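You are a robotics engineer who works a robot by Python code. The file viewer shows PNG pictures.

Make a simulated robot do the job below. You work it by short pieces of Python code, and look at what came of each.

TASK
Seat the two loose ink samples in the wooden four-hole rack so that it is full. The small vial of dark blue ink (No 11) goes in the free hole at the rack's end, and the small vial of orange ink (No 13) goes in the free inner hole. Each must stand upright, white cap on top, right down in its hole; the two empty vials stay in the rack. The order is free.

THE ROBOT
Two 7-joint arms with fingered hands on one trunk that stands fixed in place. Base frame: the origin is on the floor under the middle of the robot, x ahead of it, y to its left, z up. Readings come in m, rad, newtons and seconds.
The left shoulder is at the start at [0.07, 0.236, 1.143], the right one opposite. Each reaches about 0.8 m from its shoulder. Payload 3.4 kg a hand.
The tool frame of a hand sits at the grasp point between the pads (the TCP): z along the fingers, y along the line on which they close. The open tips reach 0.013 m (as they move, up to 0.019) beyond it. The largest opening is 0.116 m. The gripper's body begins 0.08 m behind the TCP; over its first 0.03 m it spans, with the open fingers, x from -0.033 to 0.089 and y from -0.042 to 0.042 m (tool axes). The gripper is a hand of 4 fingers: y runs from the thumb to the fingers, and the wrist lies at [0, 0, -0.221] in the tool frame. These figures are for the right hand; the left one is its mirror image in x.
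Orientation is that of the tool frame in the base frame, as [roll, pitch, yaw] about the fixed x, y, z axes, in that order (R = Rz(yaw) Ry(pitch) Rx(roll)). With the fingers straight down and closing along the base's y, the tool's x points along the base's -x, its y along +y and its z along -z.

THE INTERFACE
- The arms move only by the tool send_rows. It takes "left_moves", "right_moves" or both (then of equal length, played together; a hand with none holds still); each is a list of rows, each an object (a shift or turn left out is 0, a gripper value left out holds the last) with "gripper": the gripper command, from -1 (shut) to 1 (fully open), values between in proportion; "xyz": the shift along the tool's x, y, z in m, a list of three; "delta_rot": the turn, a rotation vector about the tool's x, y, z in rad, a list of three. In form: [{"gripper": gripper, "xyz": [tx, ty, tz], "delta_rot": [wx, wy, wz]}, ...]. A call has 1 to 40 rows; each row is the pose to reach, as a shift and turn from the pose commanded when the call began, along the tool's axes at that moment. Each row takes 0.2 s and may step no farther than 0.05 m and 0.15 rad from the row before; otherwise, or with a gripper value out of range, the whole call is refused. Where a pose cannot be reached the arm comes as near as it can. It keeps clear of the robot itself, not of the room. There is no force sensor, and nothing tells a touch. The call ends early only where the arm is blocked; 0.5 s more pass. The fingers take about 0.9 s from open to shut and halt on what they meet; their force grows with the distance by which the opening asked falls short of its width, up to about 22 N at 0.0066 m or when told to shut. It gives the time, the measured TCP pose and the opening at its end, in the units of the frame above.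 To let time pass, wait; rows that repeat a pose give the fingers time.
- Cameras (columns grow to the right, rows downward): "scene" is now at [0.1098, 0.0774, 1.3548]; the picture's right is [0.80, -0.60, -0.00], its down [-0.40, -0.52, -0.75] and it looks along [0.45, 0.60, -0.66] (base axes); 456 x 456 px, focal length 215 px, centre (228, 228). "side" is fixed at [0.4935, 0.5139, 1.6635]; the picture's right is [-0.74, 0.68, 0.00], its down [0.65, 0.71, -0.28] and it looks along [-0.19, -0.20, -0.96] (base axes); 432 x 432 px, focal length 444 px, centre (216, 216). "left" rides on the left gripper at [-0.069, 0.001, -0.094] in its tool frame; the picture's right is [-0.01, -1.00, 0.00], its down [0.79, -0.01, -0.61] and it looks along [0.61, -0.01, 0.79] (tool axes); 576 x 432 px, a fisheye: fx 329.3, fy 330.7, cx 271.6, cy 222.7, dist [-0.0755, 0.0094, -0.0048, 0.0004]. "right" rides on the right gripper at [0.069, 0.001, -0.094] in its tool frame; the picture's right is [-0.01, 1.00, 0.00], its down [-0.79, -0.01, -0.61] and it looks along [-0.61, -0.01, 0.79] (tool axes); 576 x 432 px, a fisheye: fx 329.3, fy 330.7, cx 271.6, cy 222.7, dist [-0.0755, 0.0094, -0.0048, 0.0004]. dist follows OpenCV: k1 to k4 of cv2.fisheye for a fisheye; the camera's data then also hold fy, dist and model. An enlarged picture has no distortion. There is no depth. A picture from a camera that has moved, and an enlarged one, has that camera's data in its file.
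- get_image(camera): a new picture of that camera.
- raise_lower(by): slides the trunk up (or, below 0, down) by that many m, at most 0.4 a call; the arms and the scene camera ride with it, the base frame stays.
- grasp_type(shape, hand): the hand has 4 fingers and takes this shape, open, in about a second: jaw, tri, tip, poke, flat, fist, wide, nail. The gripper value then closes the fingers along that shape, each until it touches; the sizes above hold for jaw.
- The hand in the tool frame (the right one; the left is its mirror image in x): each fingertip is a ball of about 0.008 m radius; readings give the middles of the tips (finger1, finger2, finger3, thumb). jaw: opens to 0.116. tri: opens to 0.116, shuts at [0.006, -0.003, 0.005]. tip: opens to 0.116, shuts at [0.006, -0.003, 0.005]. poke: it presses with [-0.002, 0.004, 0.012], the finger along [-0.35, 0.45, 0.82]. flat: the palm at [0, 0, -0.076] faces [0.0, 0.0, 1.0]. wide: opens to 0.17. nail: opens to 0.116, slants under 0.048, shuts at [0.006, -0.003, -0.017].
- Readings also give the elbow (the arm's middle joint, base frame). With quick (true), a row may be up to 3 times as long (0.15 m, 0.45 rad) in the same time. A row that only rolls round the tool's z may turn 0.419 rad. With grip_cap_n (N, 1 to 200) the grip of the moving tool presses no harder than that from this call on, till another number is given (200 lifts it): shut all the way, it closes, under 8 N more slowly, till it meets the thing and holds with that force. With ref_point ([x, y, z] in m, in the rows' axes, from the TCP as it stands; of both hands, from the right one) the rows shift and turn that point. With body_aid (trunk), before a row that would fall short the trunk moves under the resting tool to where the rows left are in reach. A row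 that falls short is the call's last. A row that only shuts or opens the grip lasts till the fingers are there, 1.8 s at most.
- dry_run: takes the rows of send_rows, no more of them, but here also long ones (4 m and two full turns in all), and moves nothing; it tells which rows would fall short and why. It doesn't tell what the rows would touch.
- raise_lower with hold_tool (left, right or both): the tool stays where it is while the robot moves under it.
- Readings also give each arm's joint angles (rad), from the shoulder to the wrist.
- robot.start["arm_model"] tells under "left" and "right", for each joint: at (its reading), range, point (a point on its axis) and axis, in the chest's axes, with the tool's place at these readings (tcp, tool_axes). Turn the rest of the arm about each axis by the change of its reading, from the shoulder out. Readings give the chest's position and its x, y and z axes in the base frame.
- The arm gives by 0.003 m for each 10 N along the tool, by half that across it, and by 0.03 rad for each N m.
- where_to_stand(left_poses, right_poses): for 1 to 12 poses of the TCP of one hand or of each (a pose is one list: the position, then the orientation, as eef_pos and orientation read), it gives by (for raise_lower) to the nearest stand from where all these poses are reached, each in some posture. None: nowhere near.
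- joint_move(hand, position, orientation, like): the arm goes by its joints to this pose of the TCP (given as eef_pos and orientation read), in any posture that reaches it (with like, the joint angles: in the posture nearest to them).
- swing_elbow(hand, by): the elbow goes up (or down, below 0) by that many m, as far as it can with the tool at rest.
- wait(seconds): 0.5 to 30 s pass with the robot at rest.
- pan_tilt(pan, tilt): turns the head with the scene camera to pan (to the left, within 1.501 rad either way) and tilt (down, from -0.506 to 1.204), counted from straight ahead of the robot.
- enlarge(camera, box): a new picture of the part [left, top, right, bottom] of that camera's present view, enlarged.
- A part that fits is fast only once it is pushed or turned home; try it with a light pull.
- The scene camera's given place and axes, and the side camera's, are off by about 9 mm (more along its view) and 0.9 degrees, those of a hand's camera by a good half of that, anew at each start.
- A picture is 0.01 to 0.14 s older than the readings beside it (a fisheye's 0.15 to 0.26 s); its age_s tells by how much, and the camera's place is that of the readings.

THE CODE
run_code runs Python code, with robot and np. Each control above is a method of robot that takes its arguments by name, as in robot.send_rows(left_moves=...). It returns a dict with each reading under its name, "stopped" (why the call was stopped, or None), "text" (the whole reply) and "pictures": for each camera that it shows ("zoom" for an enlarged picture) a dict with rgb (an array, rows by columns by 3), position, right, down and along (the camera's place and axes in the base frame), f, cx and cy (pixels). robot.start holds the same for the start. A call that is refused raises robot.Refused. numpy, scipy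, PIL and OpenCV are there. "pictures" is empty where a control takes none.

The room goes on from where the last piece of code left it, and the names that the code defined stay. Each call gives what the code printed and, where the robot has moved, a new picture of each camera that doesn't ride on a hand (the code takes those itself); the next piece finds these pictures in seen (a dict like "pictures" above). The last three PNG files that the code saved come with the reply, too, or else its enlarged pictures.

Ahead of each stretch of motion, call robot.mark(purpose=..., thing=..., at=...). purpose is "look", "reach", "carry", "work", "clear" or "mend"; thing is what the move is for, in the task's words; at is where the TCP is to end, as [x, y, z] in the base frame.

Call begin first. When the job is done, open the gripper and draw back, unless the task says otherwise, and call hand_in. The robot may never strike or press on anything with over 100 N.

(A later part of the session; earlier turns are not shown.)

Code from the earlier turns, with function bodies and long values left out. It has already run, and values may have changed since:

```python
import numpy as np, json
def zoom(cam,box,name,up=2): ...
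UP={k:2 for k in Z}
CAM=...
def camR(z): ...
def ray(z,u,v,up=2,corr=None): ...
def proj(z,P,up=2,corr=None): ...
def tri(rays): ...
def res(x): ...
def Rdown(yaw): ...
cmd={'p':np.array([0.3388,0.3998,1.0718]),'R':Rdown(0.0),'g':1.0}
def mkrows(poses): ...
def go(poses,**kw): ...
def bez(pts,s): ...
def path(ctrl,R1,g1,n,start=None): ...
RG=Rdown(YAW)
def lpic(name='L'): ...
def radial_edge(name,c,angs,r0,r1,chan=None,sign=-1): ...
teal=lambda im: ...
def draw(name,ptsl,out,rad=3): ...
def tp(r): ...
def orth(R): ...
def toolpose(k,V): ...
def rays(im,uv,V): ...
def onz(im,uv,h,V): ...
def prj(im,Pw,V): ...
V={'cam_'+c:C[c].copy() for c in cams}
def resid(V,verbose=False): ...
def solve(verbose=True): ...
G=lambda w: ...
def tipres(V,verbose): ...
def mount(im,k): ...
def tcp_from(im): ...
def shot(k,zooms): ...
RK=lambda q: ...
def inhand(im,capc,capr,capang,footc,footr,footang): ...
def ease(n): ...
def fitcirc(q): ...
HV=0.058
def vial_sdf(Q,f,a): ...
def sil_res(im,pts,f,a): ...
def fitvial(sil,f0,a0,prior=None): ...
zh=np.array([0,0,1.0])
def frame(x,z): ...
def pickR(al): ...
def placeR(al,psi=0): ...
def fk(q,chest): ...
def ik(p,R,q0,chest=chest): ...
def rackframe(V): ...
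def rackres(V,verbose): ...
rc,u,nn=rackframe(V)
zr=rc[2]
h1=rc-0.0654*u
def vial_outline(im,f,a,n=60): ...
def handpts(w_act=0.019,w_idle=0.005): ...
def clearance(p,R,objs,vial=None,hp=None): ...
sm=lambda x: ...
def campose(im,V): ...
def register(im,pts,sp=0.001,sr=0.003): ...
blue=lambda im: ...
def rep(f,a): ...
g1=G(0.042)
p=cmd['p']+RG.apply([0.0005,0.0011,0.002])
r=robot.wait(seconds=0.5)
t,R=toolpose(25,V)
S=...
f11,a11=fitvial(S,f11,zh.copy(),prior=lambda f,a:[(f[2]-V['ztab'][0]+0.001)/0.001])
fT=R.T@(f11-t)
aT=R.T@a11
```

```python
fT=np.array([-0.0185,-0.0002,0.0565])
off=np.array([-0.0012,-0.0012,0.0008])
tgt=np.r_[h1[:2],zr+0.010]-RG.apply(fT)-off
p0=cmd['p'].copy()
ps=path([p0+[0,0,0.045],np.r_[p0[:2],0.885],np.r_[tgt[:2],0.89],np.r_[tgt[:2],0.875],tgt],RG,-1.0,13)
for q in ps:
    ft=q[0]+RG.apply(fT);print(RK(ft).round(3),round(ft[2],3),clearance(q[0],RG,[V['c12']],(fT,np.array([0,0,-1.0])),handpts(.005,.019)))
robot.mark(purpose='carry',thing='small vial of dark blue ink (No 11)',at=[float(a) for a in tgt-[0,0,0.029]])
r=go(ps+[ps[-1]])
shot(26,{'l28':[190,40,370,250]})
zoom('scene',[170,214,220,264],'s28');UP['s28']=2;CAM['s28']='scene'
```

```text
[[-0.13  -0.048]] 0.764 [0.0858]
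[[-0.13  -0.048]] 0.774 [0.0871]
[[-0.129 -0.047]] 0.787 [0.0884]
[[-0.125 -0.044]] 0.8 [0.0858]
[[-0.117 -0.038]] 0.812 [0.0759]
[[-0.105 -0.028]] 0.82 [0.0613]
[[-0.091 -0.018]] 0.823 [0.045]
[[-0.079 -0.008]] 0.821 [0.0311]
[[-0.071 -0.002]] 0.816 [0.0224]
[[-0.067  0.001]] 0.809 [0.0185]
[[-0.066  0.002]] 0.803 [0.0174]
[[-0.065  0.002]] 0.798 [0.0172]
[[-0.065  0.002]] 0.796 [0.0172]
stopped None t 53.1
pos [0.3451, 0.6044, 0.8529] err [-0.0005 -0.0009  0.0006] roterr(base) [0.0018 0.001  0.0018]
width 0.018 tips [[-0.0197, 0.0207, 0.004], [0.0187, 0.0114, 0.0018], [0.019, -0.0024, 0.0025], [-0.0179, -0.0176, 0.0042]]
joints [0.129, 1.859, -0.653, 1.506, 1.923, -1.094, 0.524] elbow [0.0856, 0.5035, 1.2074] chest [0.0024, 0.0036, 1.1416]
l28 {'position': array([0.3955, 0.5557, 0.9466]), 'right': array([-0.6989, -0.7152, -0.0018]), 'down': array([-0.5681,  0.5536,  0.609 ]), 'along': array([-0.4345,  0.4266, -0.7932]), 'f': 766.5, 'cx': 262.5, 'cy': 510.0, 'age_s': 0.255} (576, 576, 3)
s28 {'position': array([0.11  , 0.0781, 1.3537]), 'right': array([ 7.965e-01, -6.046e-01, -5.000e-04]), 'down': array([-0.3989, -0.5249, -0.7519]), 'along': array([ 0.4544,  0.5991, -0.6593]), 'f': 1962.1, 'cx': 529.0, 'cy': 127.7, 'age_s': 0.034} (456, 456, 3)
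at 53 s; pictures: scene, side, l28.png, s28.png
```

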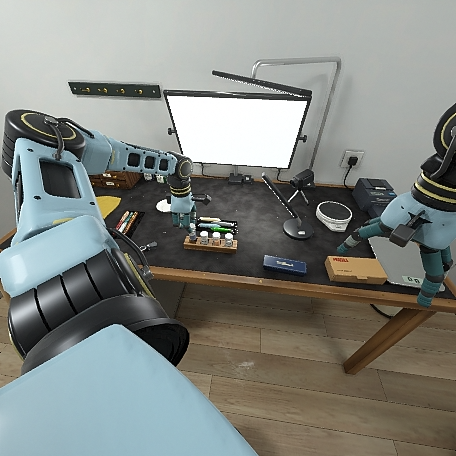

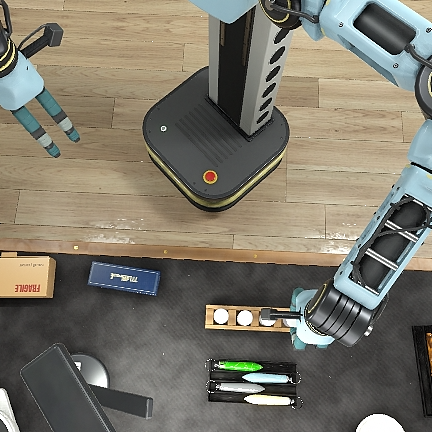

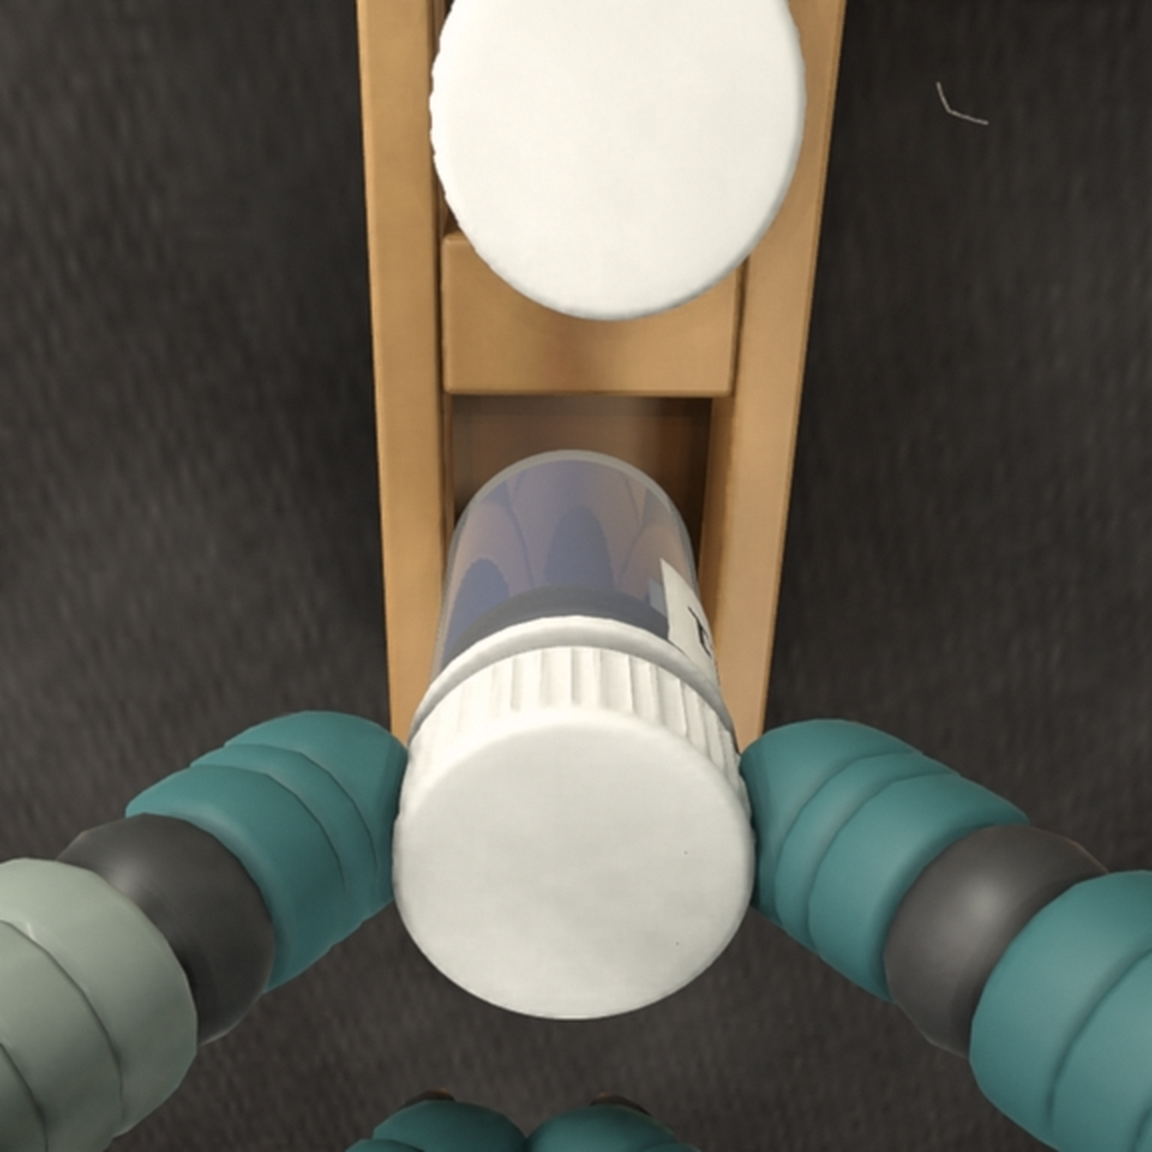

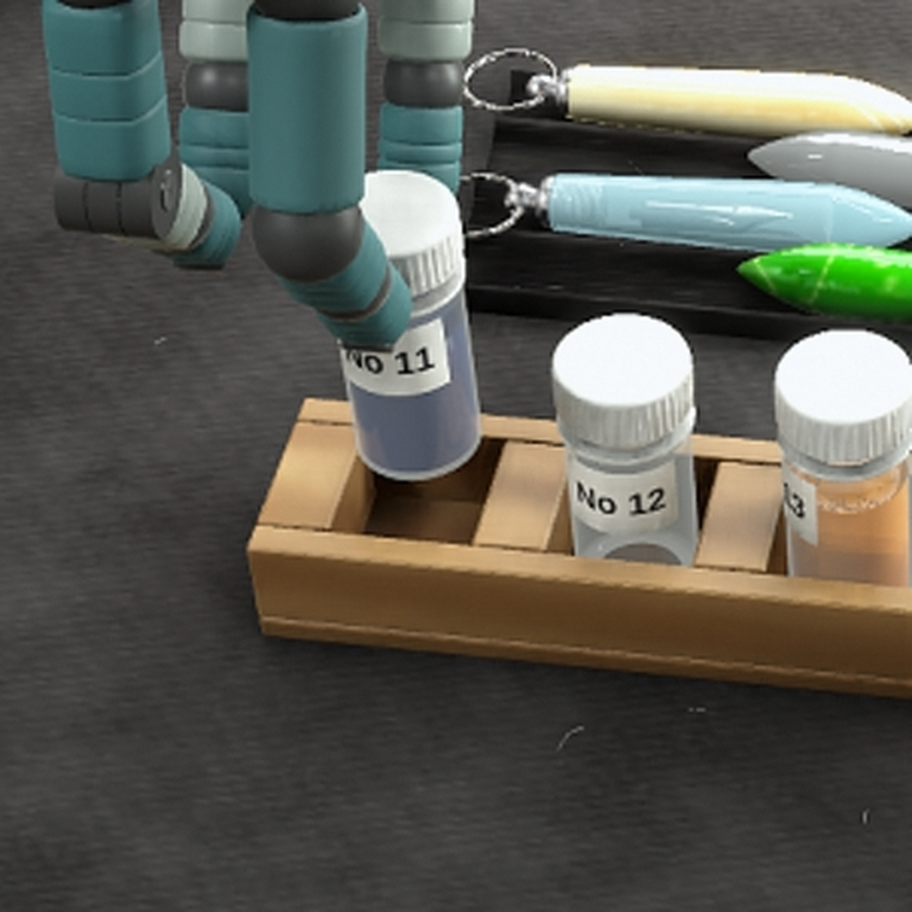

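```python
register('l28',[(-.0509,.0145,444,394),(-.0509,-.0145,732,397),(-.0363,.0145,441,237)],sp=0.001,sr=0.002)
register('s28',[(-.0944,-.0216,247,549),(-.0944,.0216,304,399),(-.0799,-.0145,329,529),(-.0509,-.0145,472,544),(-.0509,.0145,505,440),(-.0363,-.0145,545,551),(-.0073,-.0145,694,566),(.0073,-.0145,766,573)])
S=[('l28',np.vstack([radial_edge('l28',(574,860),np.arange(20,161,14),145,195),radial_edge('l28',(571,571),np.arange(205,336,13),108,135,blue)]),0.0002),
   ('s28',np.vstack([radial_edge('s28',(418,433),np.arange(20,161,14),35,72,blue),[(352,420),(479,400),(470,320),(460,205),(400,171)]]),0.0004)]
t,R=toolpose(26,V)
fF,aF=fitvial(S,t+R@fT,zh.copy());rep(fF,aF)
draw('s28',[(vial_outline('s28',fF,aF),(0,255,0))],'o1.png',1);draw('l28',[(vial_outline('l28',fF,aF),(0,255,0))],'o2.png',1)
```

```text
l28 adj [-0.0008 -0.0001 -0.0004 -0.0002  0.0002  0.0002] res mm [0.16 0.35 0.17]
s28 adj [ 0.0001  0.0006 -0.0004 -0.0005  0.0009  0.0004] res mm [0.13 0.41 0.17 0.12 0.55 0.07 0.68 0.39]
l28 [-0.04 -0.01  0.04  0.04  0.05  0.03  0.04  0.05  0.03 -0.   -0.05  0.02
 -0.   -0.02 -0.04 -0.03 -0.08 -0.07 -0.08 -0.04 -0.02 -0.01]
s28 [ 0.32  0.26  0.26  0.27  0.25  0.19  0.11  0.09 -0.01 -0.08 -0.19 -0.2
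  0.46  0.66  0.58 -0.  ]
foot [[-0.0648  0.0016]] 0.7981 top [[-0.0653  0.0026]] 0.8561 tilt u,n deg [-0.6  1. ]
at 53 s; pictures: o1.png, o2.png
```

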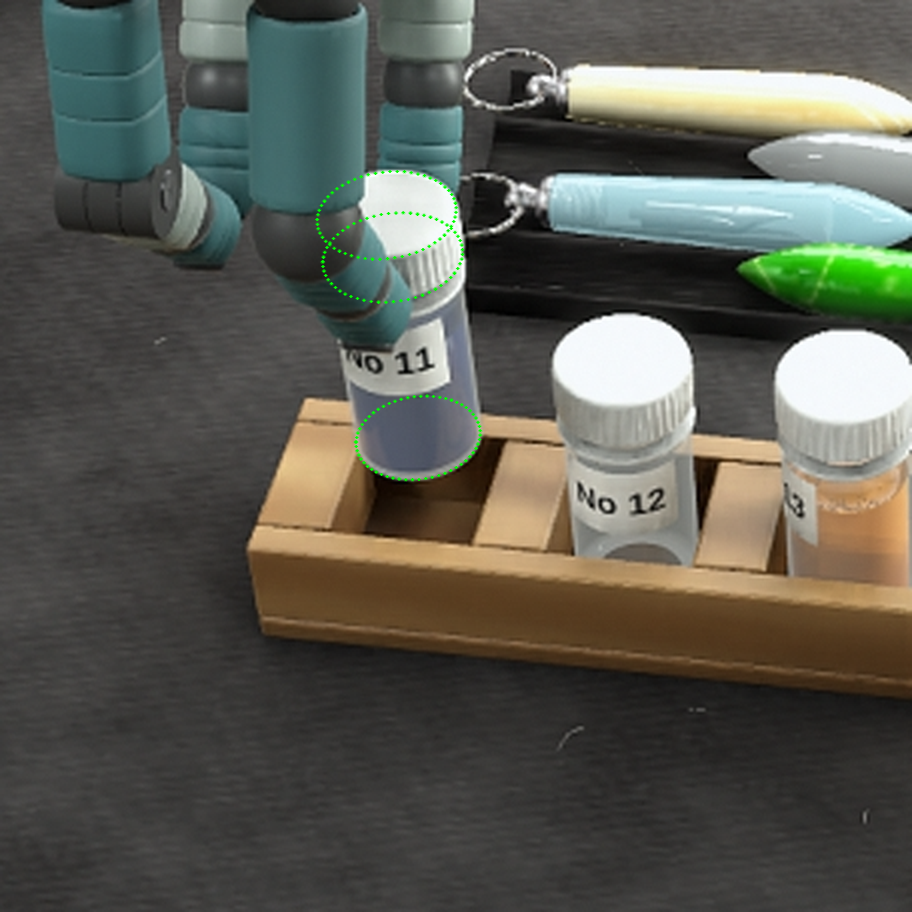

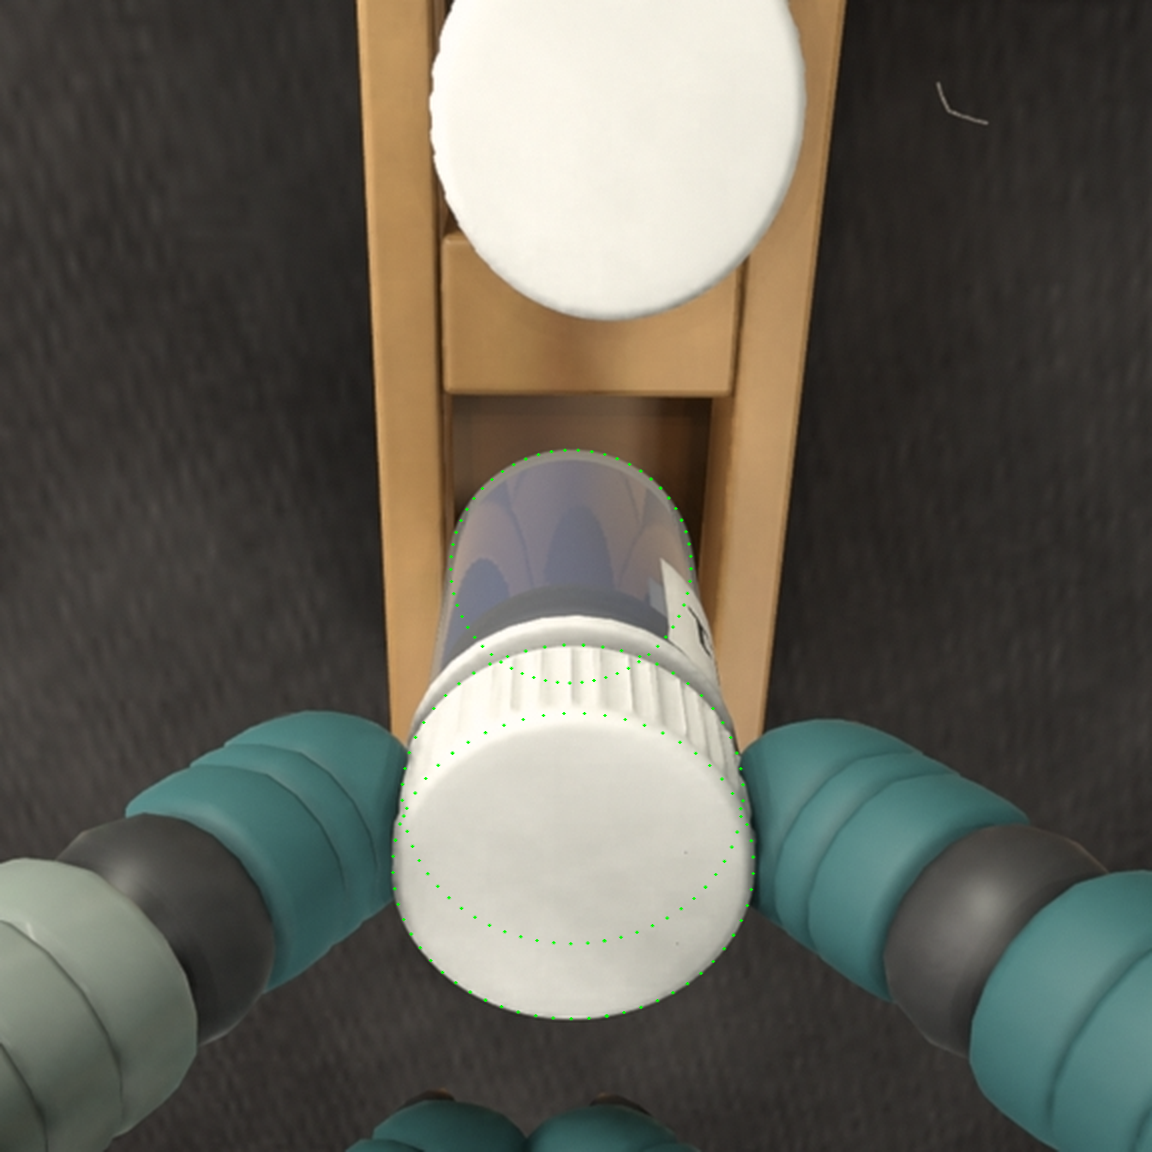

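```python
p0=cmd['p'].copy();dxy=-0.0005*u-0.0017*nn
ps=[(p0+dxy*k+[0,0,-h],RG,-1.0) for k,h in((0.6,0.002),(1,0.005),(1,0.008),(1,0.012),(1,0.017),(1,0.023),(1,0.0275),(1,0.030),(1,0.030))]
r=go(ps)
shot(27,{'l29':[190,40,370,250]})
zoom('scene',[170,214,220,264],'s29');UP['s29']=2;CAM['s29']='scene'
```

```text
stopped None t 55.2
pos [0.3429, 0.6031, 0.8228] err [-0.0012 -0.0013  0.0005] roterr(base) [ 0.0032 -0.0004  0.0048]
width 0.0177 tips [[-0.0197, 0.0207, 0.004], [0.0187, 0.0114, 0.0018], [0.019, -0.0024, 0.0025], [-0.0179, -0.0176, 0.0042]]
joints [0.101, 1.796, -0.66, 1.484, 1.876, -1.052, 0.534] elbow [0.087, 0.5079, 1.1875] chest [0.0024, 0.0036, 1.1416]
l29 {'position': array([0.393 , 0.5559, 0.9179]), 'right': array([-0.6994, -0.7147, -0.0021]), 'down': array([-0.5681,  0.554 ,  0.6086]), 'along': array([-0.4338,  0.4268, -0.7935]), 'f': 766.5, 'cx': 262.5, 'cy': 510.0, 'age_s': 0.245} (576, 576, 3)
s29 {'position': array([0.1099, 0.078 , 1.3537]), 'right': array([ 7.965e-01, -6.046e-01, -4.000e-04]), 'down': array([-0.3988, -0.5249, -0.752 ]), 'along': array([ 0.4544,  0.5991, -0.6592]), 'f': 1962.1, 'cx': 529.0, 'cy': 127.7, 'age_s': 0.024} (456, 456, 3)
at 55 s; pictures: scene, side, l29.png, s29.png
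```

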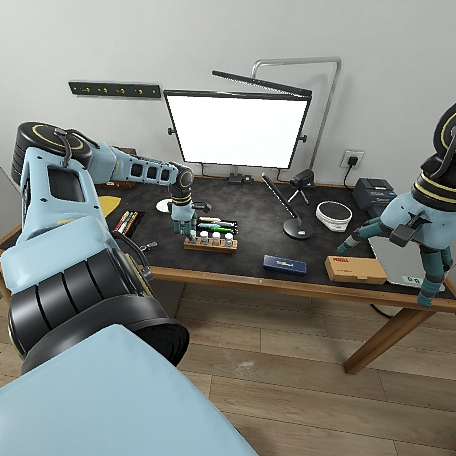

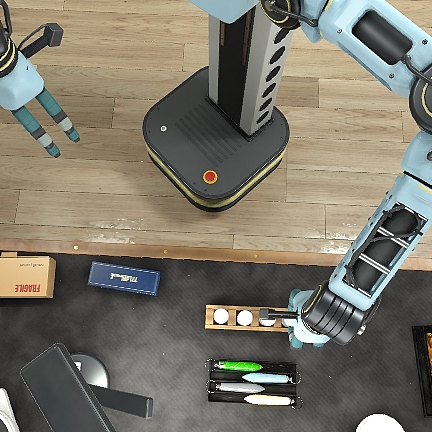

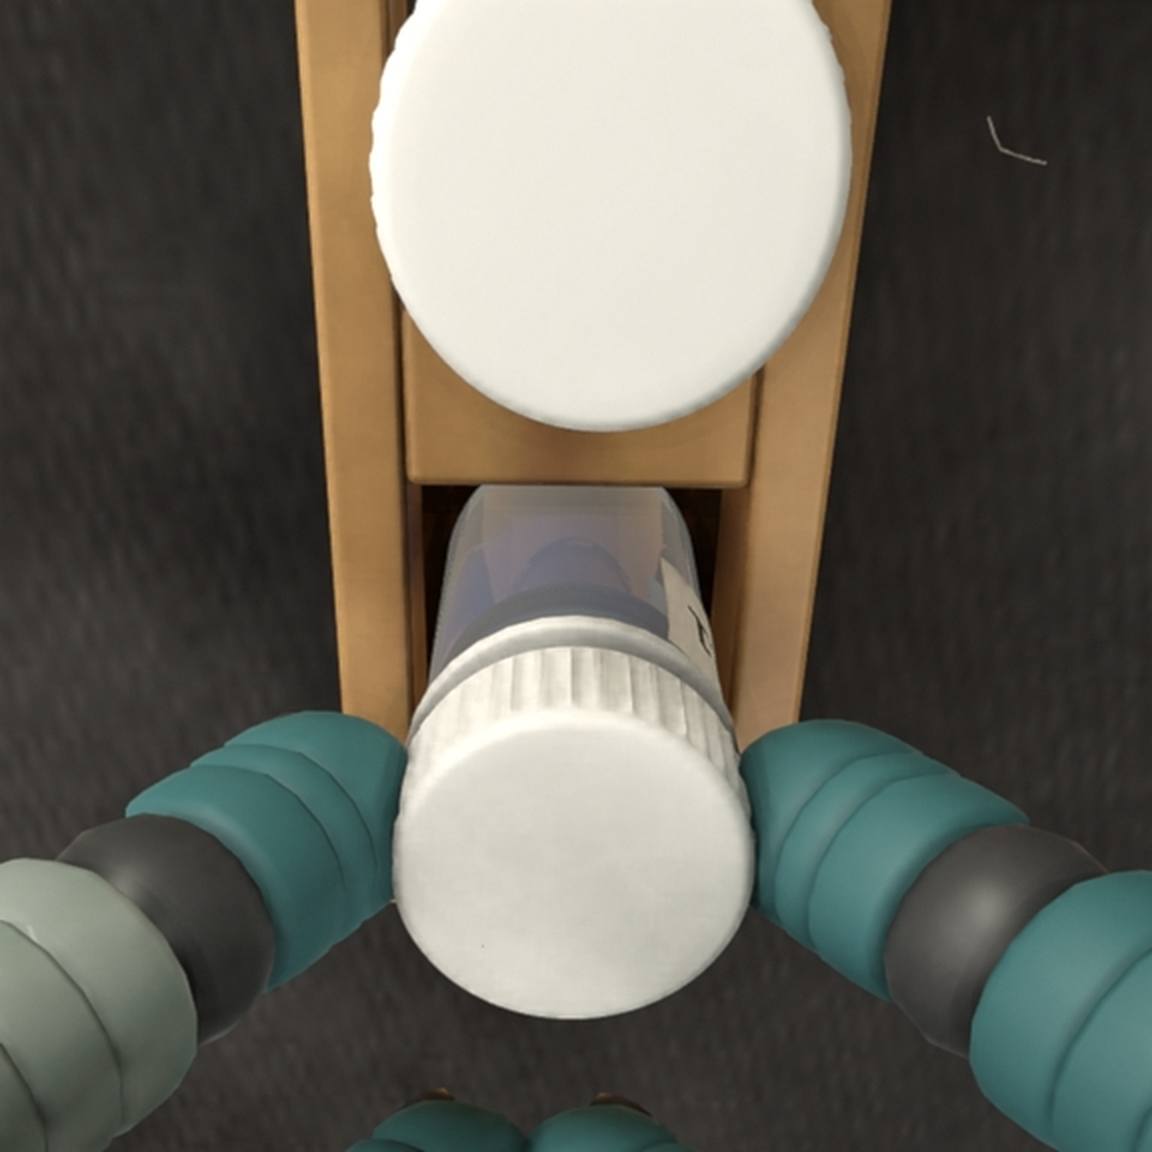

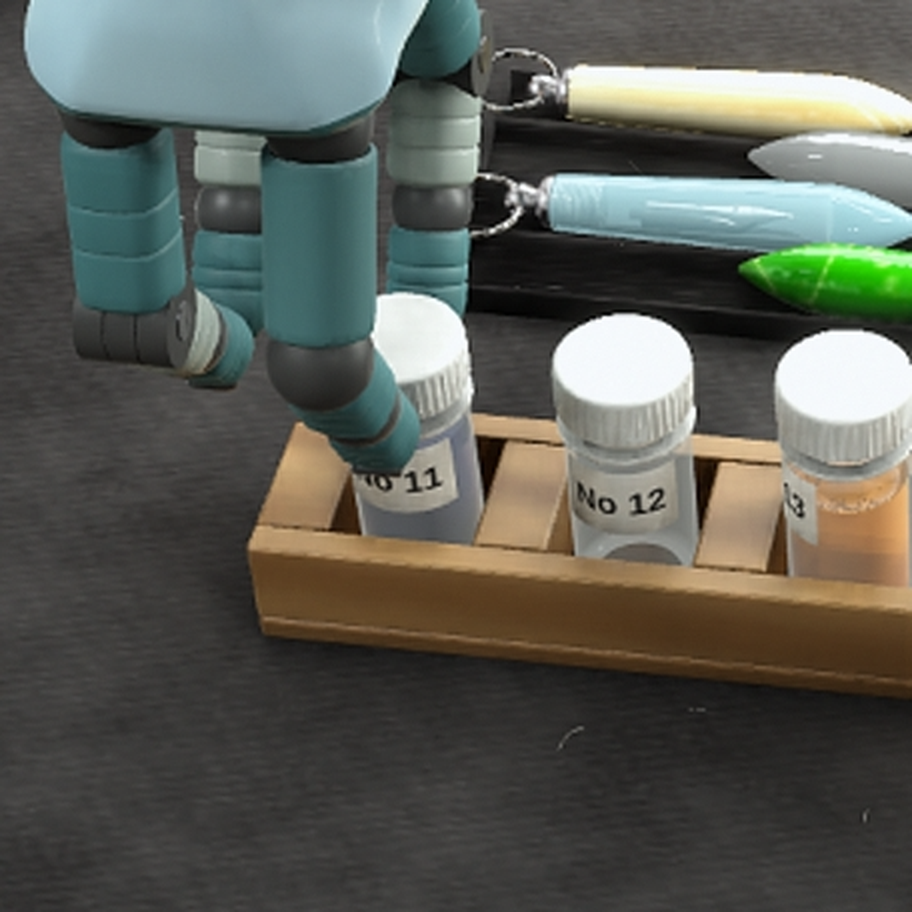

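```python
p=cmd['p']+[0,0,-0.0004]
robot.mark(purpose='clear',thing='small vial of dark blue ink (No 11)',at=[0.31,0.56,0.97])
g2=G(0.046)
r=go([(p,RG,-1.0)]*3+[(p,RG,g2)]*3,grip_cap_n=2)
shot(28,{'l30':[170,40,390,260]})
zoom('scene',[170,214,220,264],'s30');UP['s30']=2;CAM['s30']='scene'
```

```text
stopped None t 57.4
pos [0.3423, 0.6038, 0.8225] err [-0.0018 -0.0006  0.0006] roterr(base) [0.0025 0.0003 0.0008]
width 0.0465 tips [[-0.0193, 0.0312, 0.0058], [0.0188, 0.0311, 0.0049], [0.0191, -0.0309, 0.0038], [-0.0181, -0.0311, 0.0051]]
joints [0.103, 1.799, -0.665, 1.489, 1.88, -1.049, 0.536] elbow [0.0898, 0.5059, 1.1891] chest [0.0024, 0.0036, 1.1416]
l30 {'position': array([0.3926, 0.5548, 0.9169]), 'right': array([-0.6995, -0.7146, -0.0027]), 'down': array([-0.568 ,  0.5537,  0.6089]), 'along': array([-0.4336,  0.4274, -0.7932]), 'f': 706.1, 'cx': 263.2, 'cy': 485.7, 'age_s': 0.239} (576, 576, 3)
s30 {'position': array([0.1099, 0.078 , 1.3537]), 'right': array([ 7.965e-01, -6.046e-01, -4.000e-04]), 'down': array([-0.3988, -0.5249, -0.752 ]), 'along': array([ 0.4544,  0.5991, -0.6592]), 'f': 1962.1, 'cx': 529.0, 'cy': 127.7, 'age_s': 0.051} (456, 456, 3)
at 57 s; pictures: scene, side, l30.png, s30.png
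```

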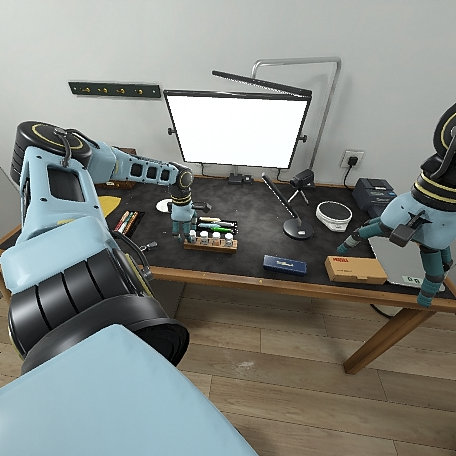

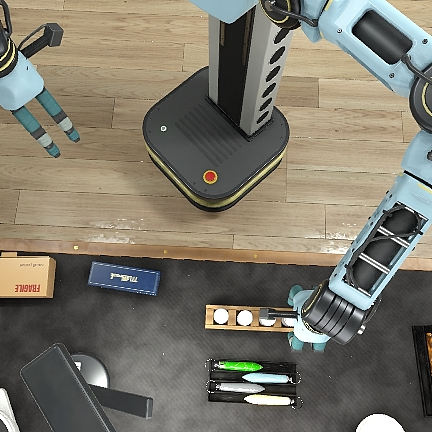

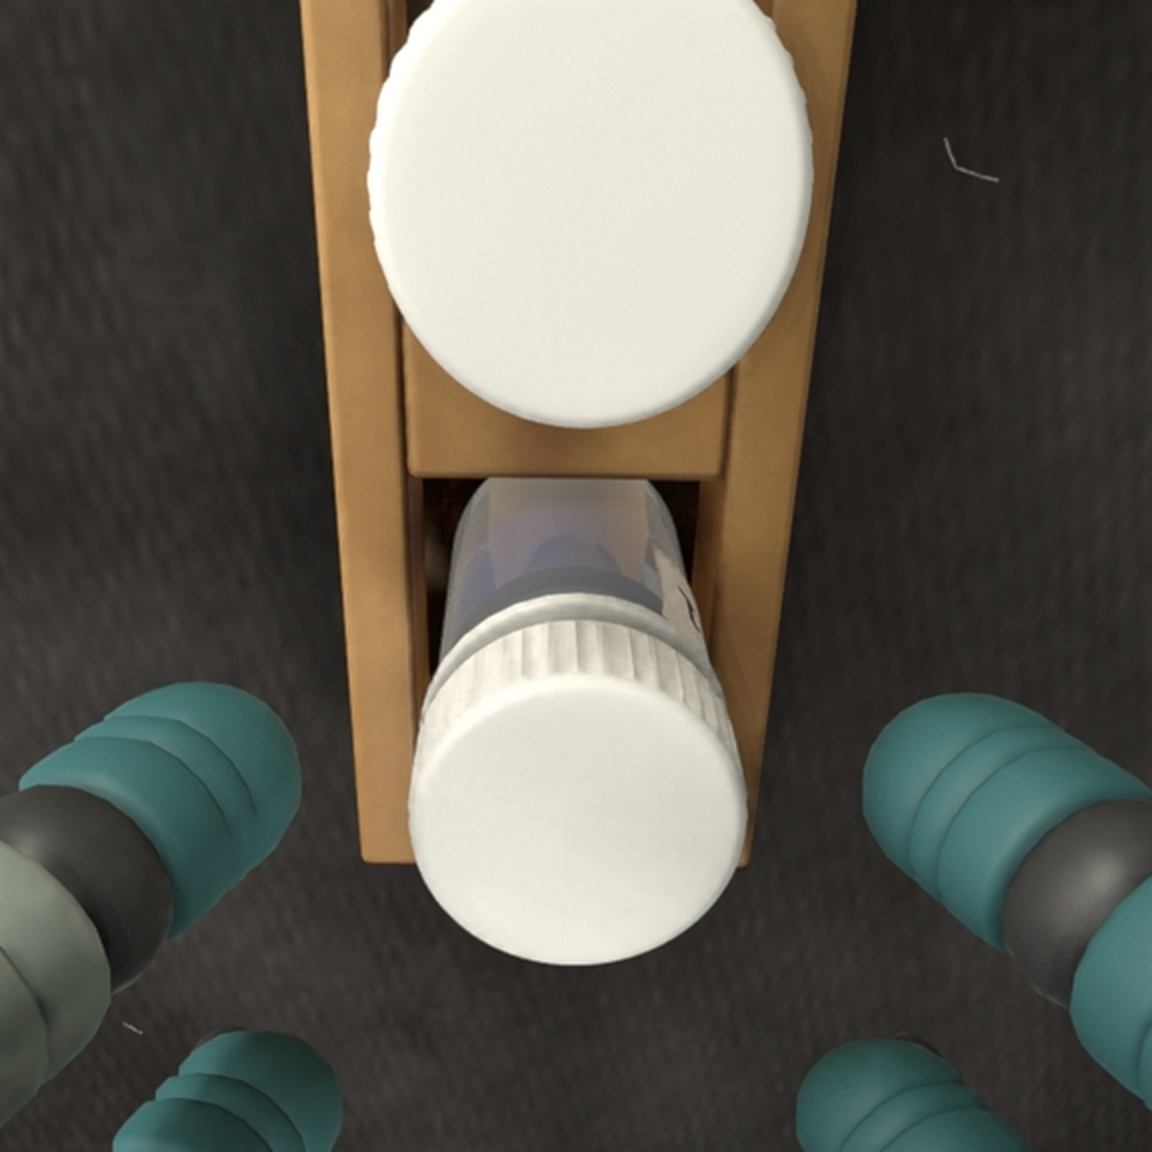

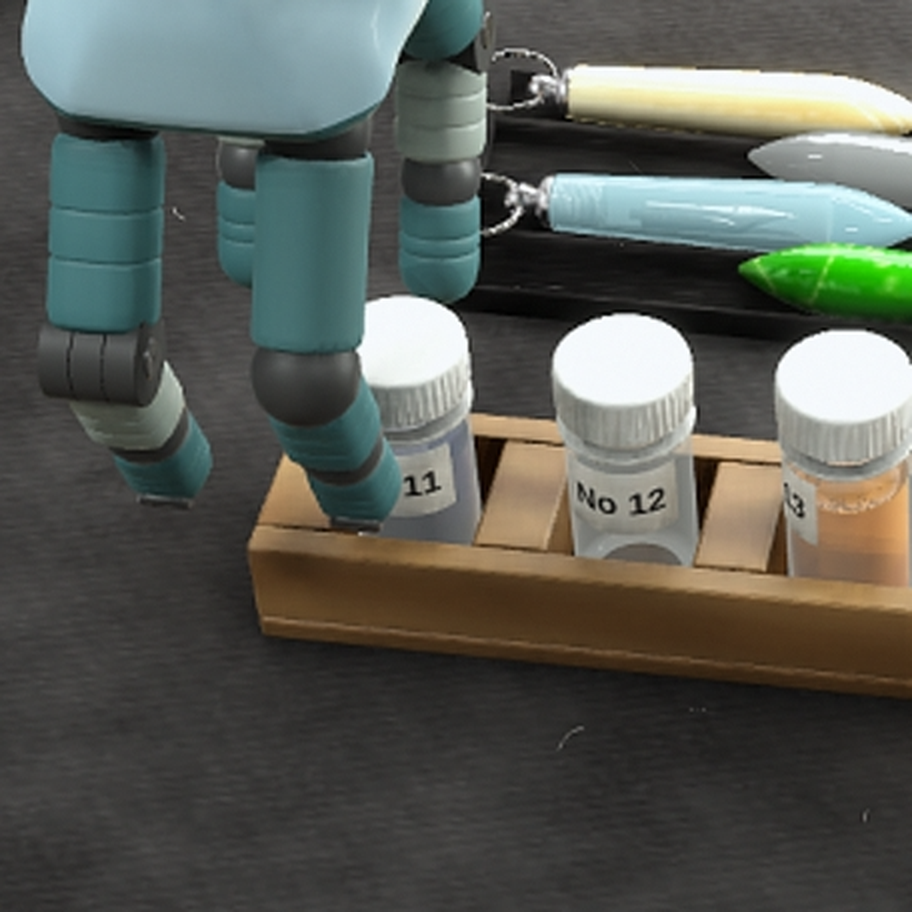

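```python
p0=cmd['p'].copy();endp=np.array([0.28,0.54,0.98])
ps=path([p0+[0,0,0.08],p0+[0,0,0.13],endp],RG,1.0,10)
print(robot.dry_run(left_moves=mkrows(ps))['text'])
robot.mark(purpose='clear',thing='wooden four-hole rack',at=[float(a) for a in endp])
r=go(ps)
zoom('scene',[174,208,250,284],'sF');UP['sF']=2;CAM['sF']='scene'
zoom('side',[200,265,312,377],'dF');UP['dF']=2;CAM['dF']='side'
zoom('right',[495,55,576,151],'rF');UP['rF']=2;CAM['rF']='right'
```

```text
every row is in reach
left fingertips at the last pose, as now bent (base frame): [[0.314, 0.547, 0.976], [0.287, 0.574, 0.976], [0.243, 0.53, 0.976], [0.27, 0.504, 0.975]]
stopped None t 59.9
pos [0.2784, 0.5401, 0.9796] err [-0.0016  0.0001 -0.0004] roterr(base) [ 0.004  -0.0011  0.0008]
width 0.116 tips [[-0.0197, 0.0654, 0.0041], [0.0191, 0.0661, 0.0049], [0.0191, -0.0659, 0.0053], [-0.0174, -0.0665, 0.0043]]
joints [0.471, 2.36, -0.848, 1.965, 2.164, -1.154, 0.548] elbow [0.0069, 0.4436, 1.3119] chest [0.0019, 0.0032, 1.1421]
sF {'position': array([0.1094, 0.0775, 1.3542]), 'right': array([ 7.965e-01, -6.046e-01, -3.000e-04]), 'down': array([-0.3985, -0.5246, -0.7523]), 'along': array([ 0.4547,  0.5994, -0.6588]), 'f': 1290.9, 'cx': 324.0, 'cy': 120.0, 'age_s': 0.034} (456, 456, 3)
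dF {'position': array([0.4935, 0.5139, 1.6635]), 'right': array([-0.7351,  0.6779,  0.    ]), 'down': array([ 0.6511,  0.7061, -0.2783]), 'along': array([-0.1887, -0.2046, -0.9605]), 'f': 1711.9, 'cx': 61.7, 'cy': -189.0, 'age_s': 0.046} (432, 432, 3)
rF {'position': array([0.3959, 0.0927, 1.1478]), 'right': array([ 0.0087,  1.    , -0.003 ]), 'down': array([ 0.7959, -0.0051,  0.6055]), 'along': array([ 0.6054, -0.0076, -0.7959]), 'f': 308.7, 'cx': -86.2, 'cy': 661.8, 'age_s': 0.179} (576, 576, 3)
at 60 s; pictures: scene, side, sF.png, dF.png, rF.png
```

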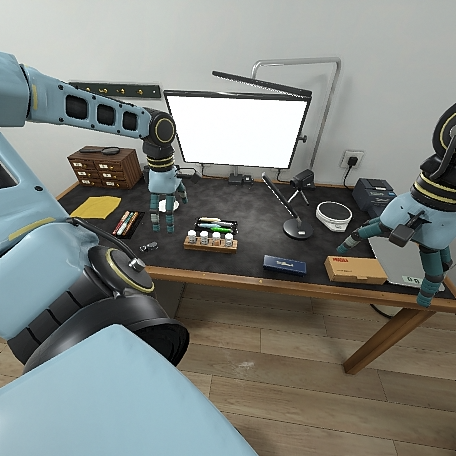

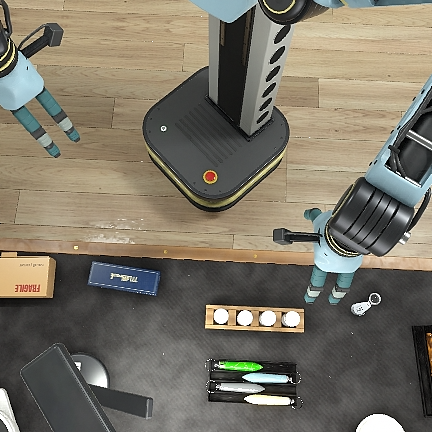

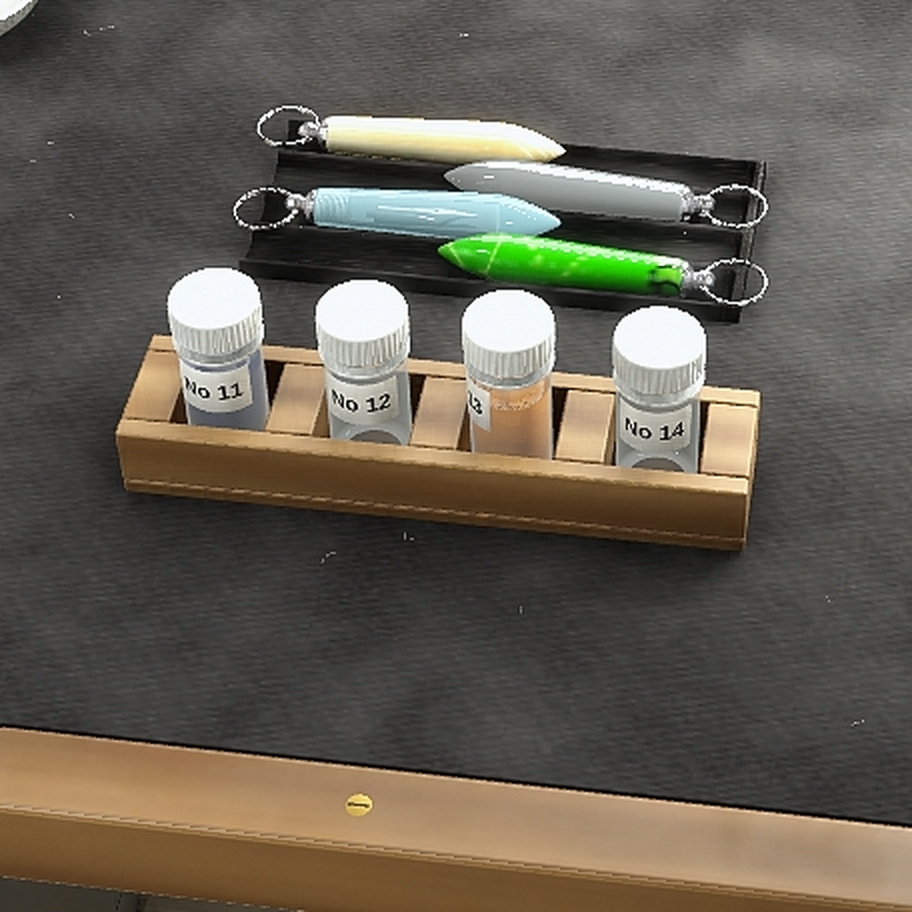

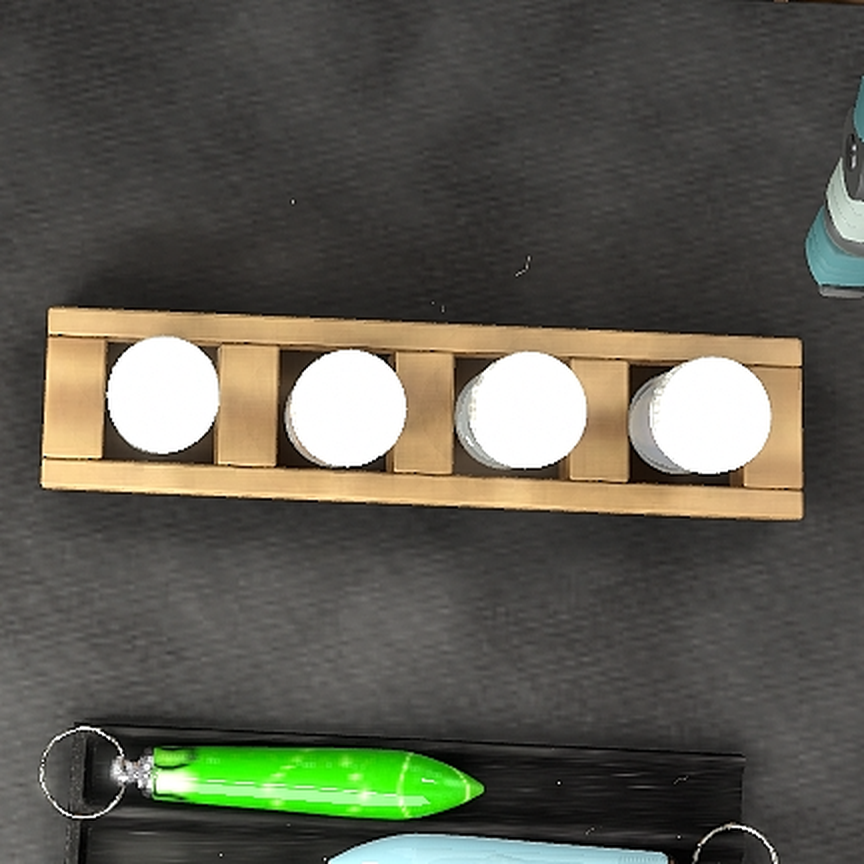

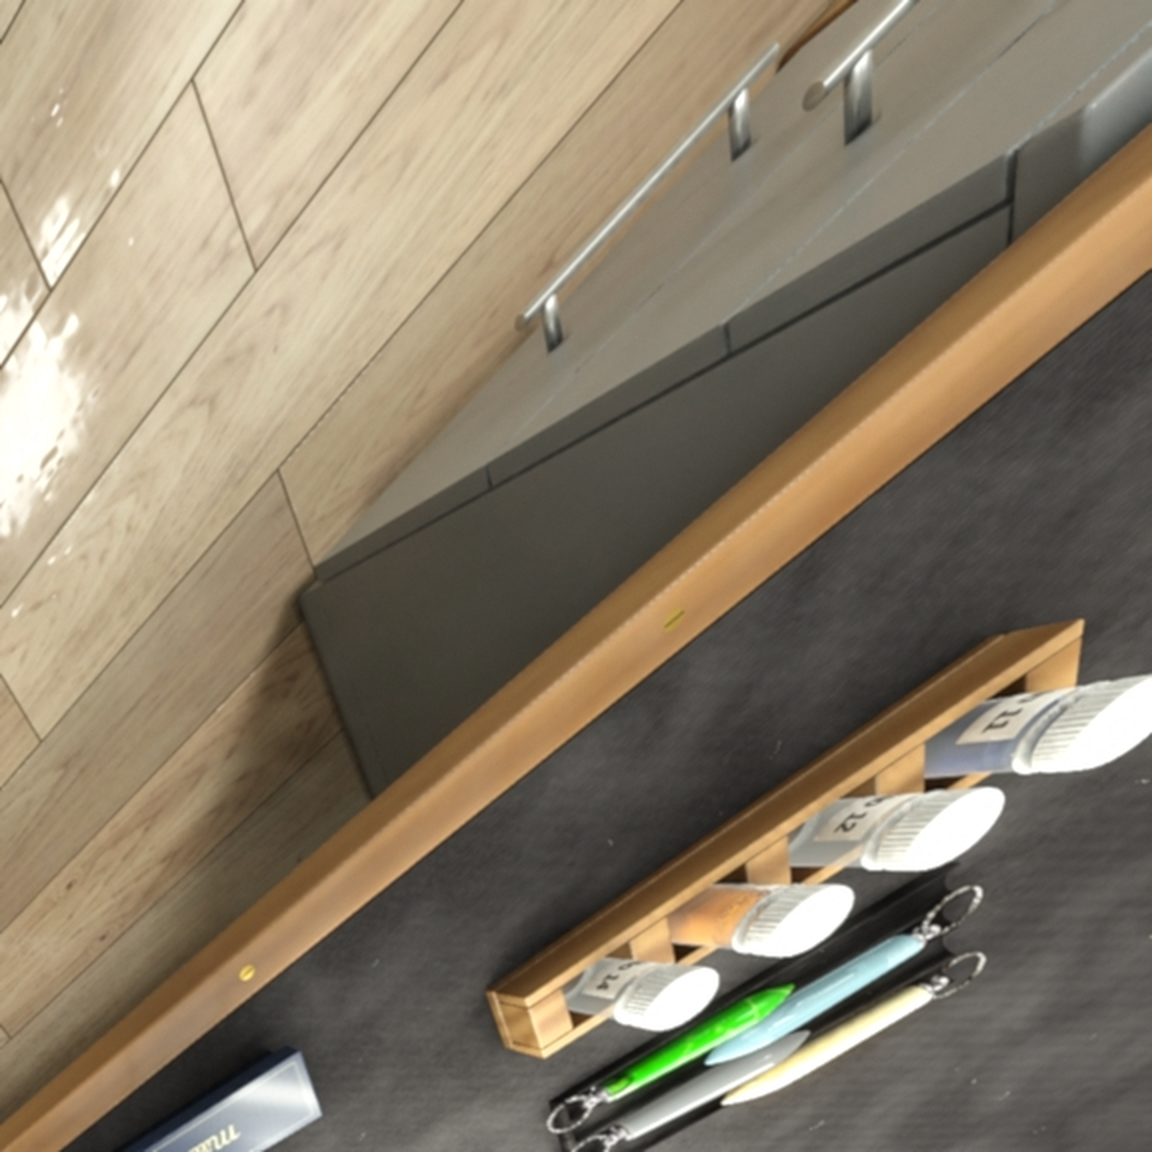

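```python
for n,s_,d_ in(('11',(215,298),(713,415)),('12',(363,311),(530,409)),('13',(508,321),(349,407)),('14',(659,337),(164,394))):
    a=rays('sF',s_,V);b=rays('dF',d_,V);q=tri([(a[0],a[1][0]),(b[0],b[1][0])]);print(n,RK(q).round(4),round(q[2],4))
print('rack corner shift mm',((onz('dF',[(49,308),(802,339)],zr,V)-onz('dC',[(50,303),(802,338)],zr,V))*1e3).round(1))
```

```text
11 [[-0.0656 -0.0002]] 0.8259
12 [[-0.0217  0.0004]] 0.8256
13 [[0.0213 0.0019]] 0.8257
14 [[0.0657 0.0009]] 0.8258
rack corner shift mm [[1.  0.8 0. ]
 [0.2 0.2 0. ]]
at 60 s; pictures: none, as the robot has not moved
```

Request:
hand_in()

```text
Handed in.
```

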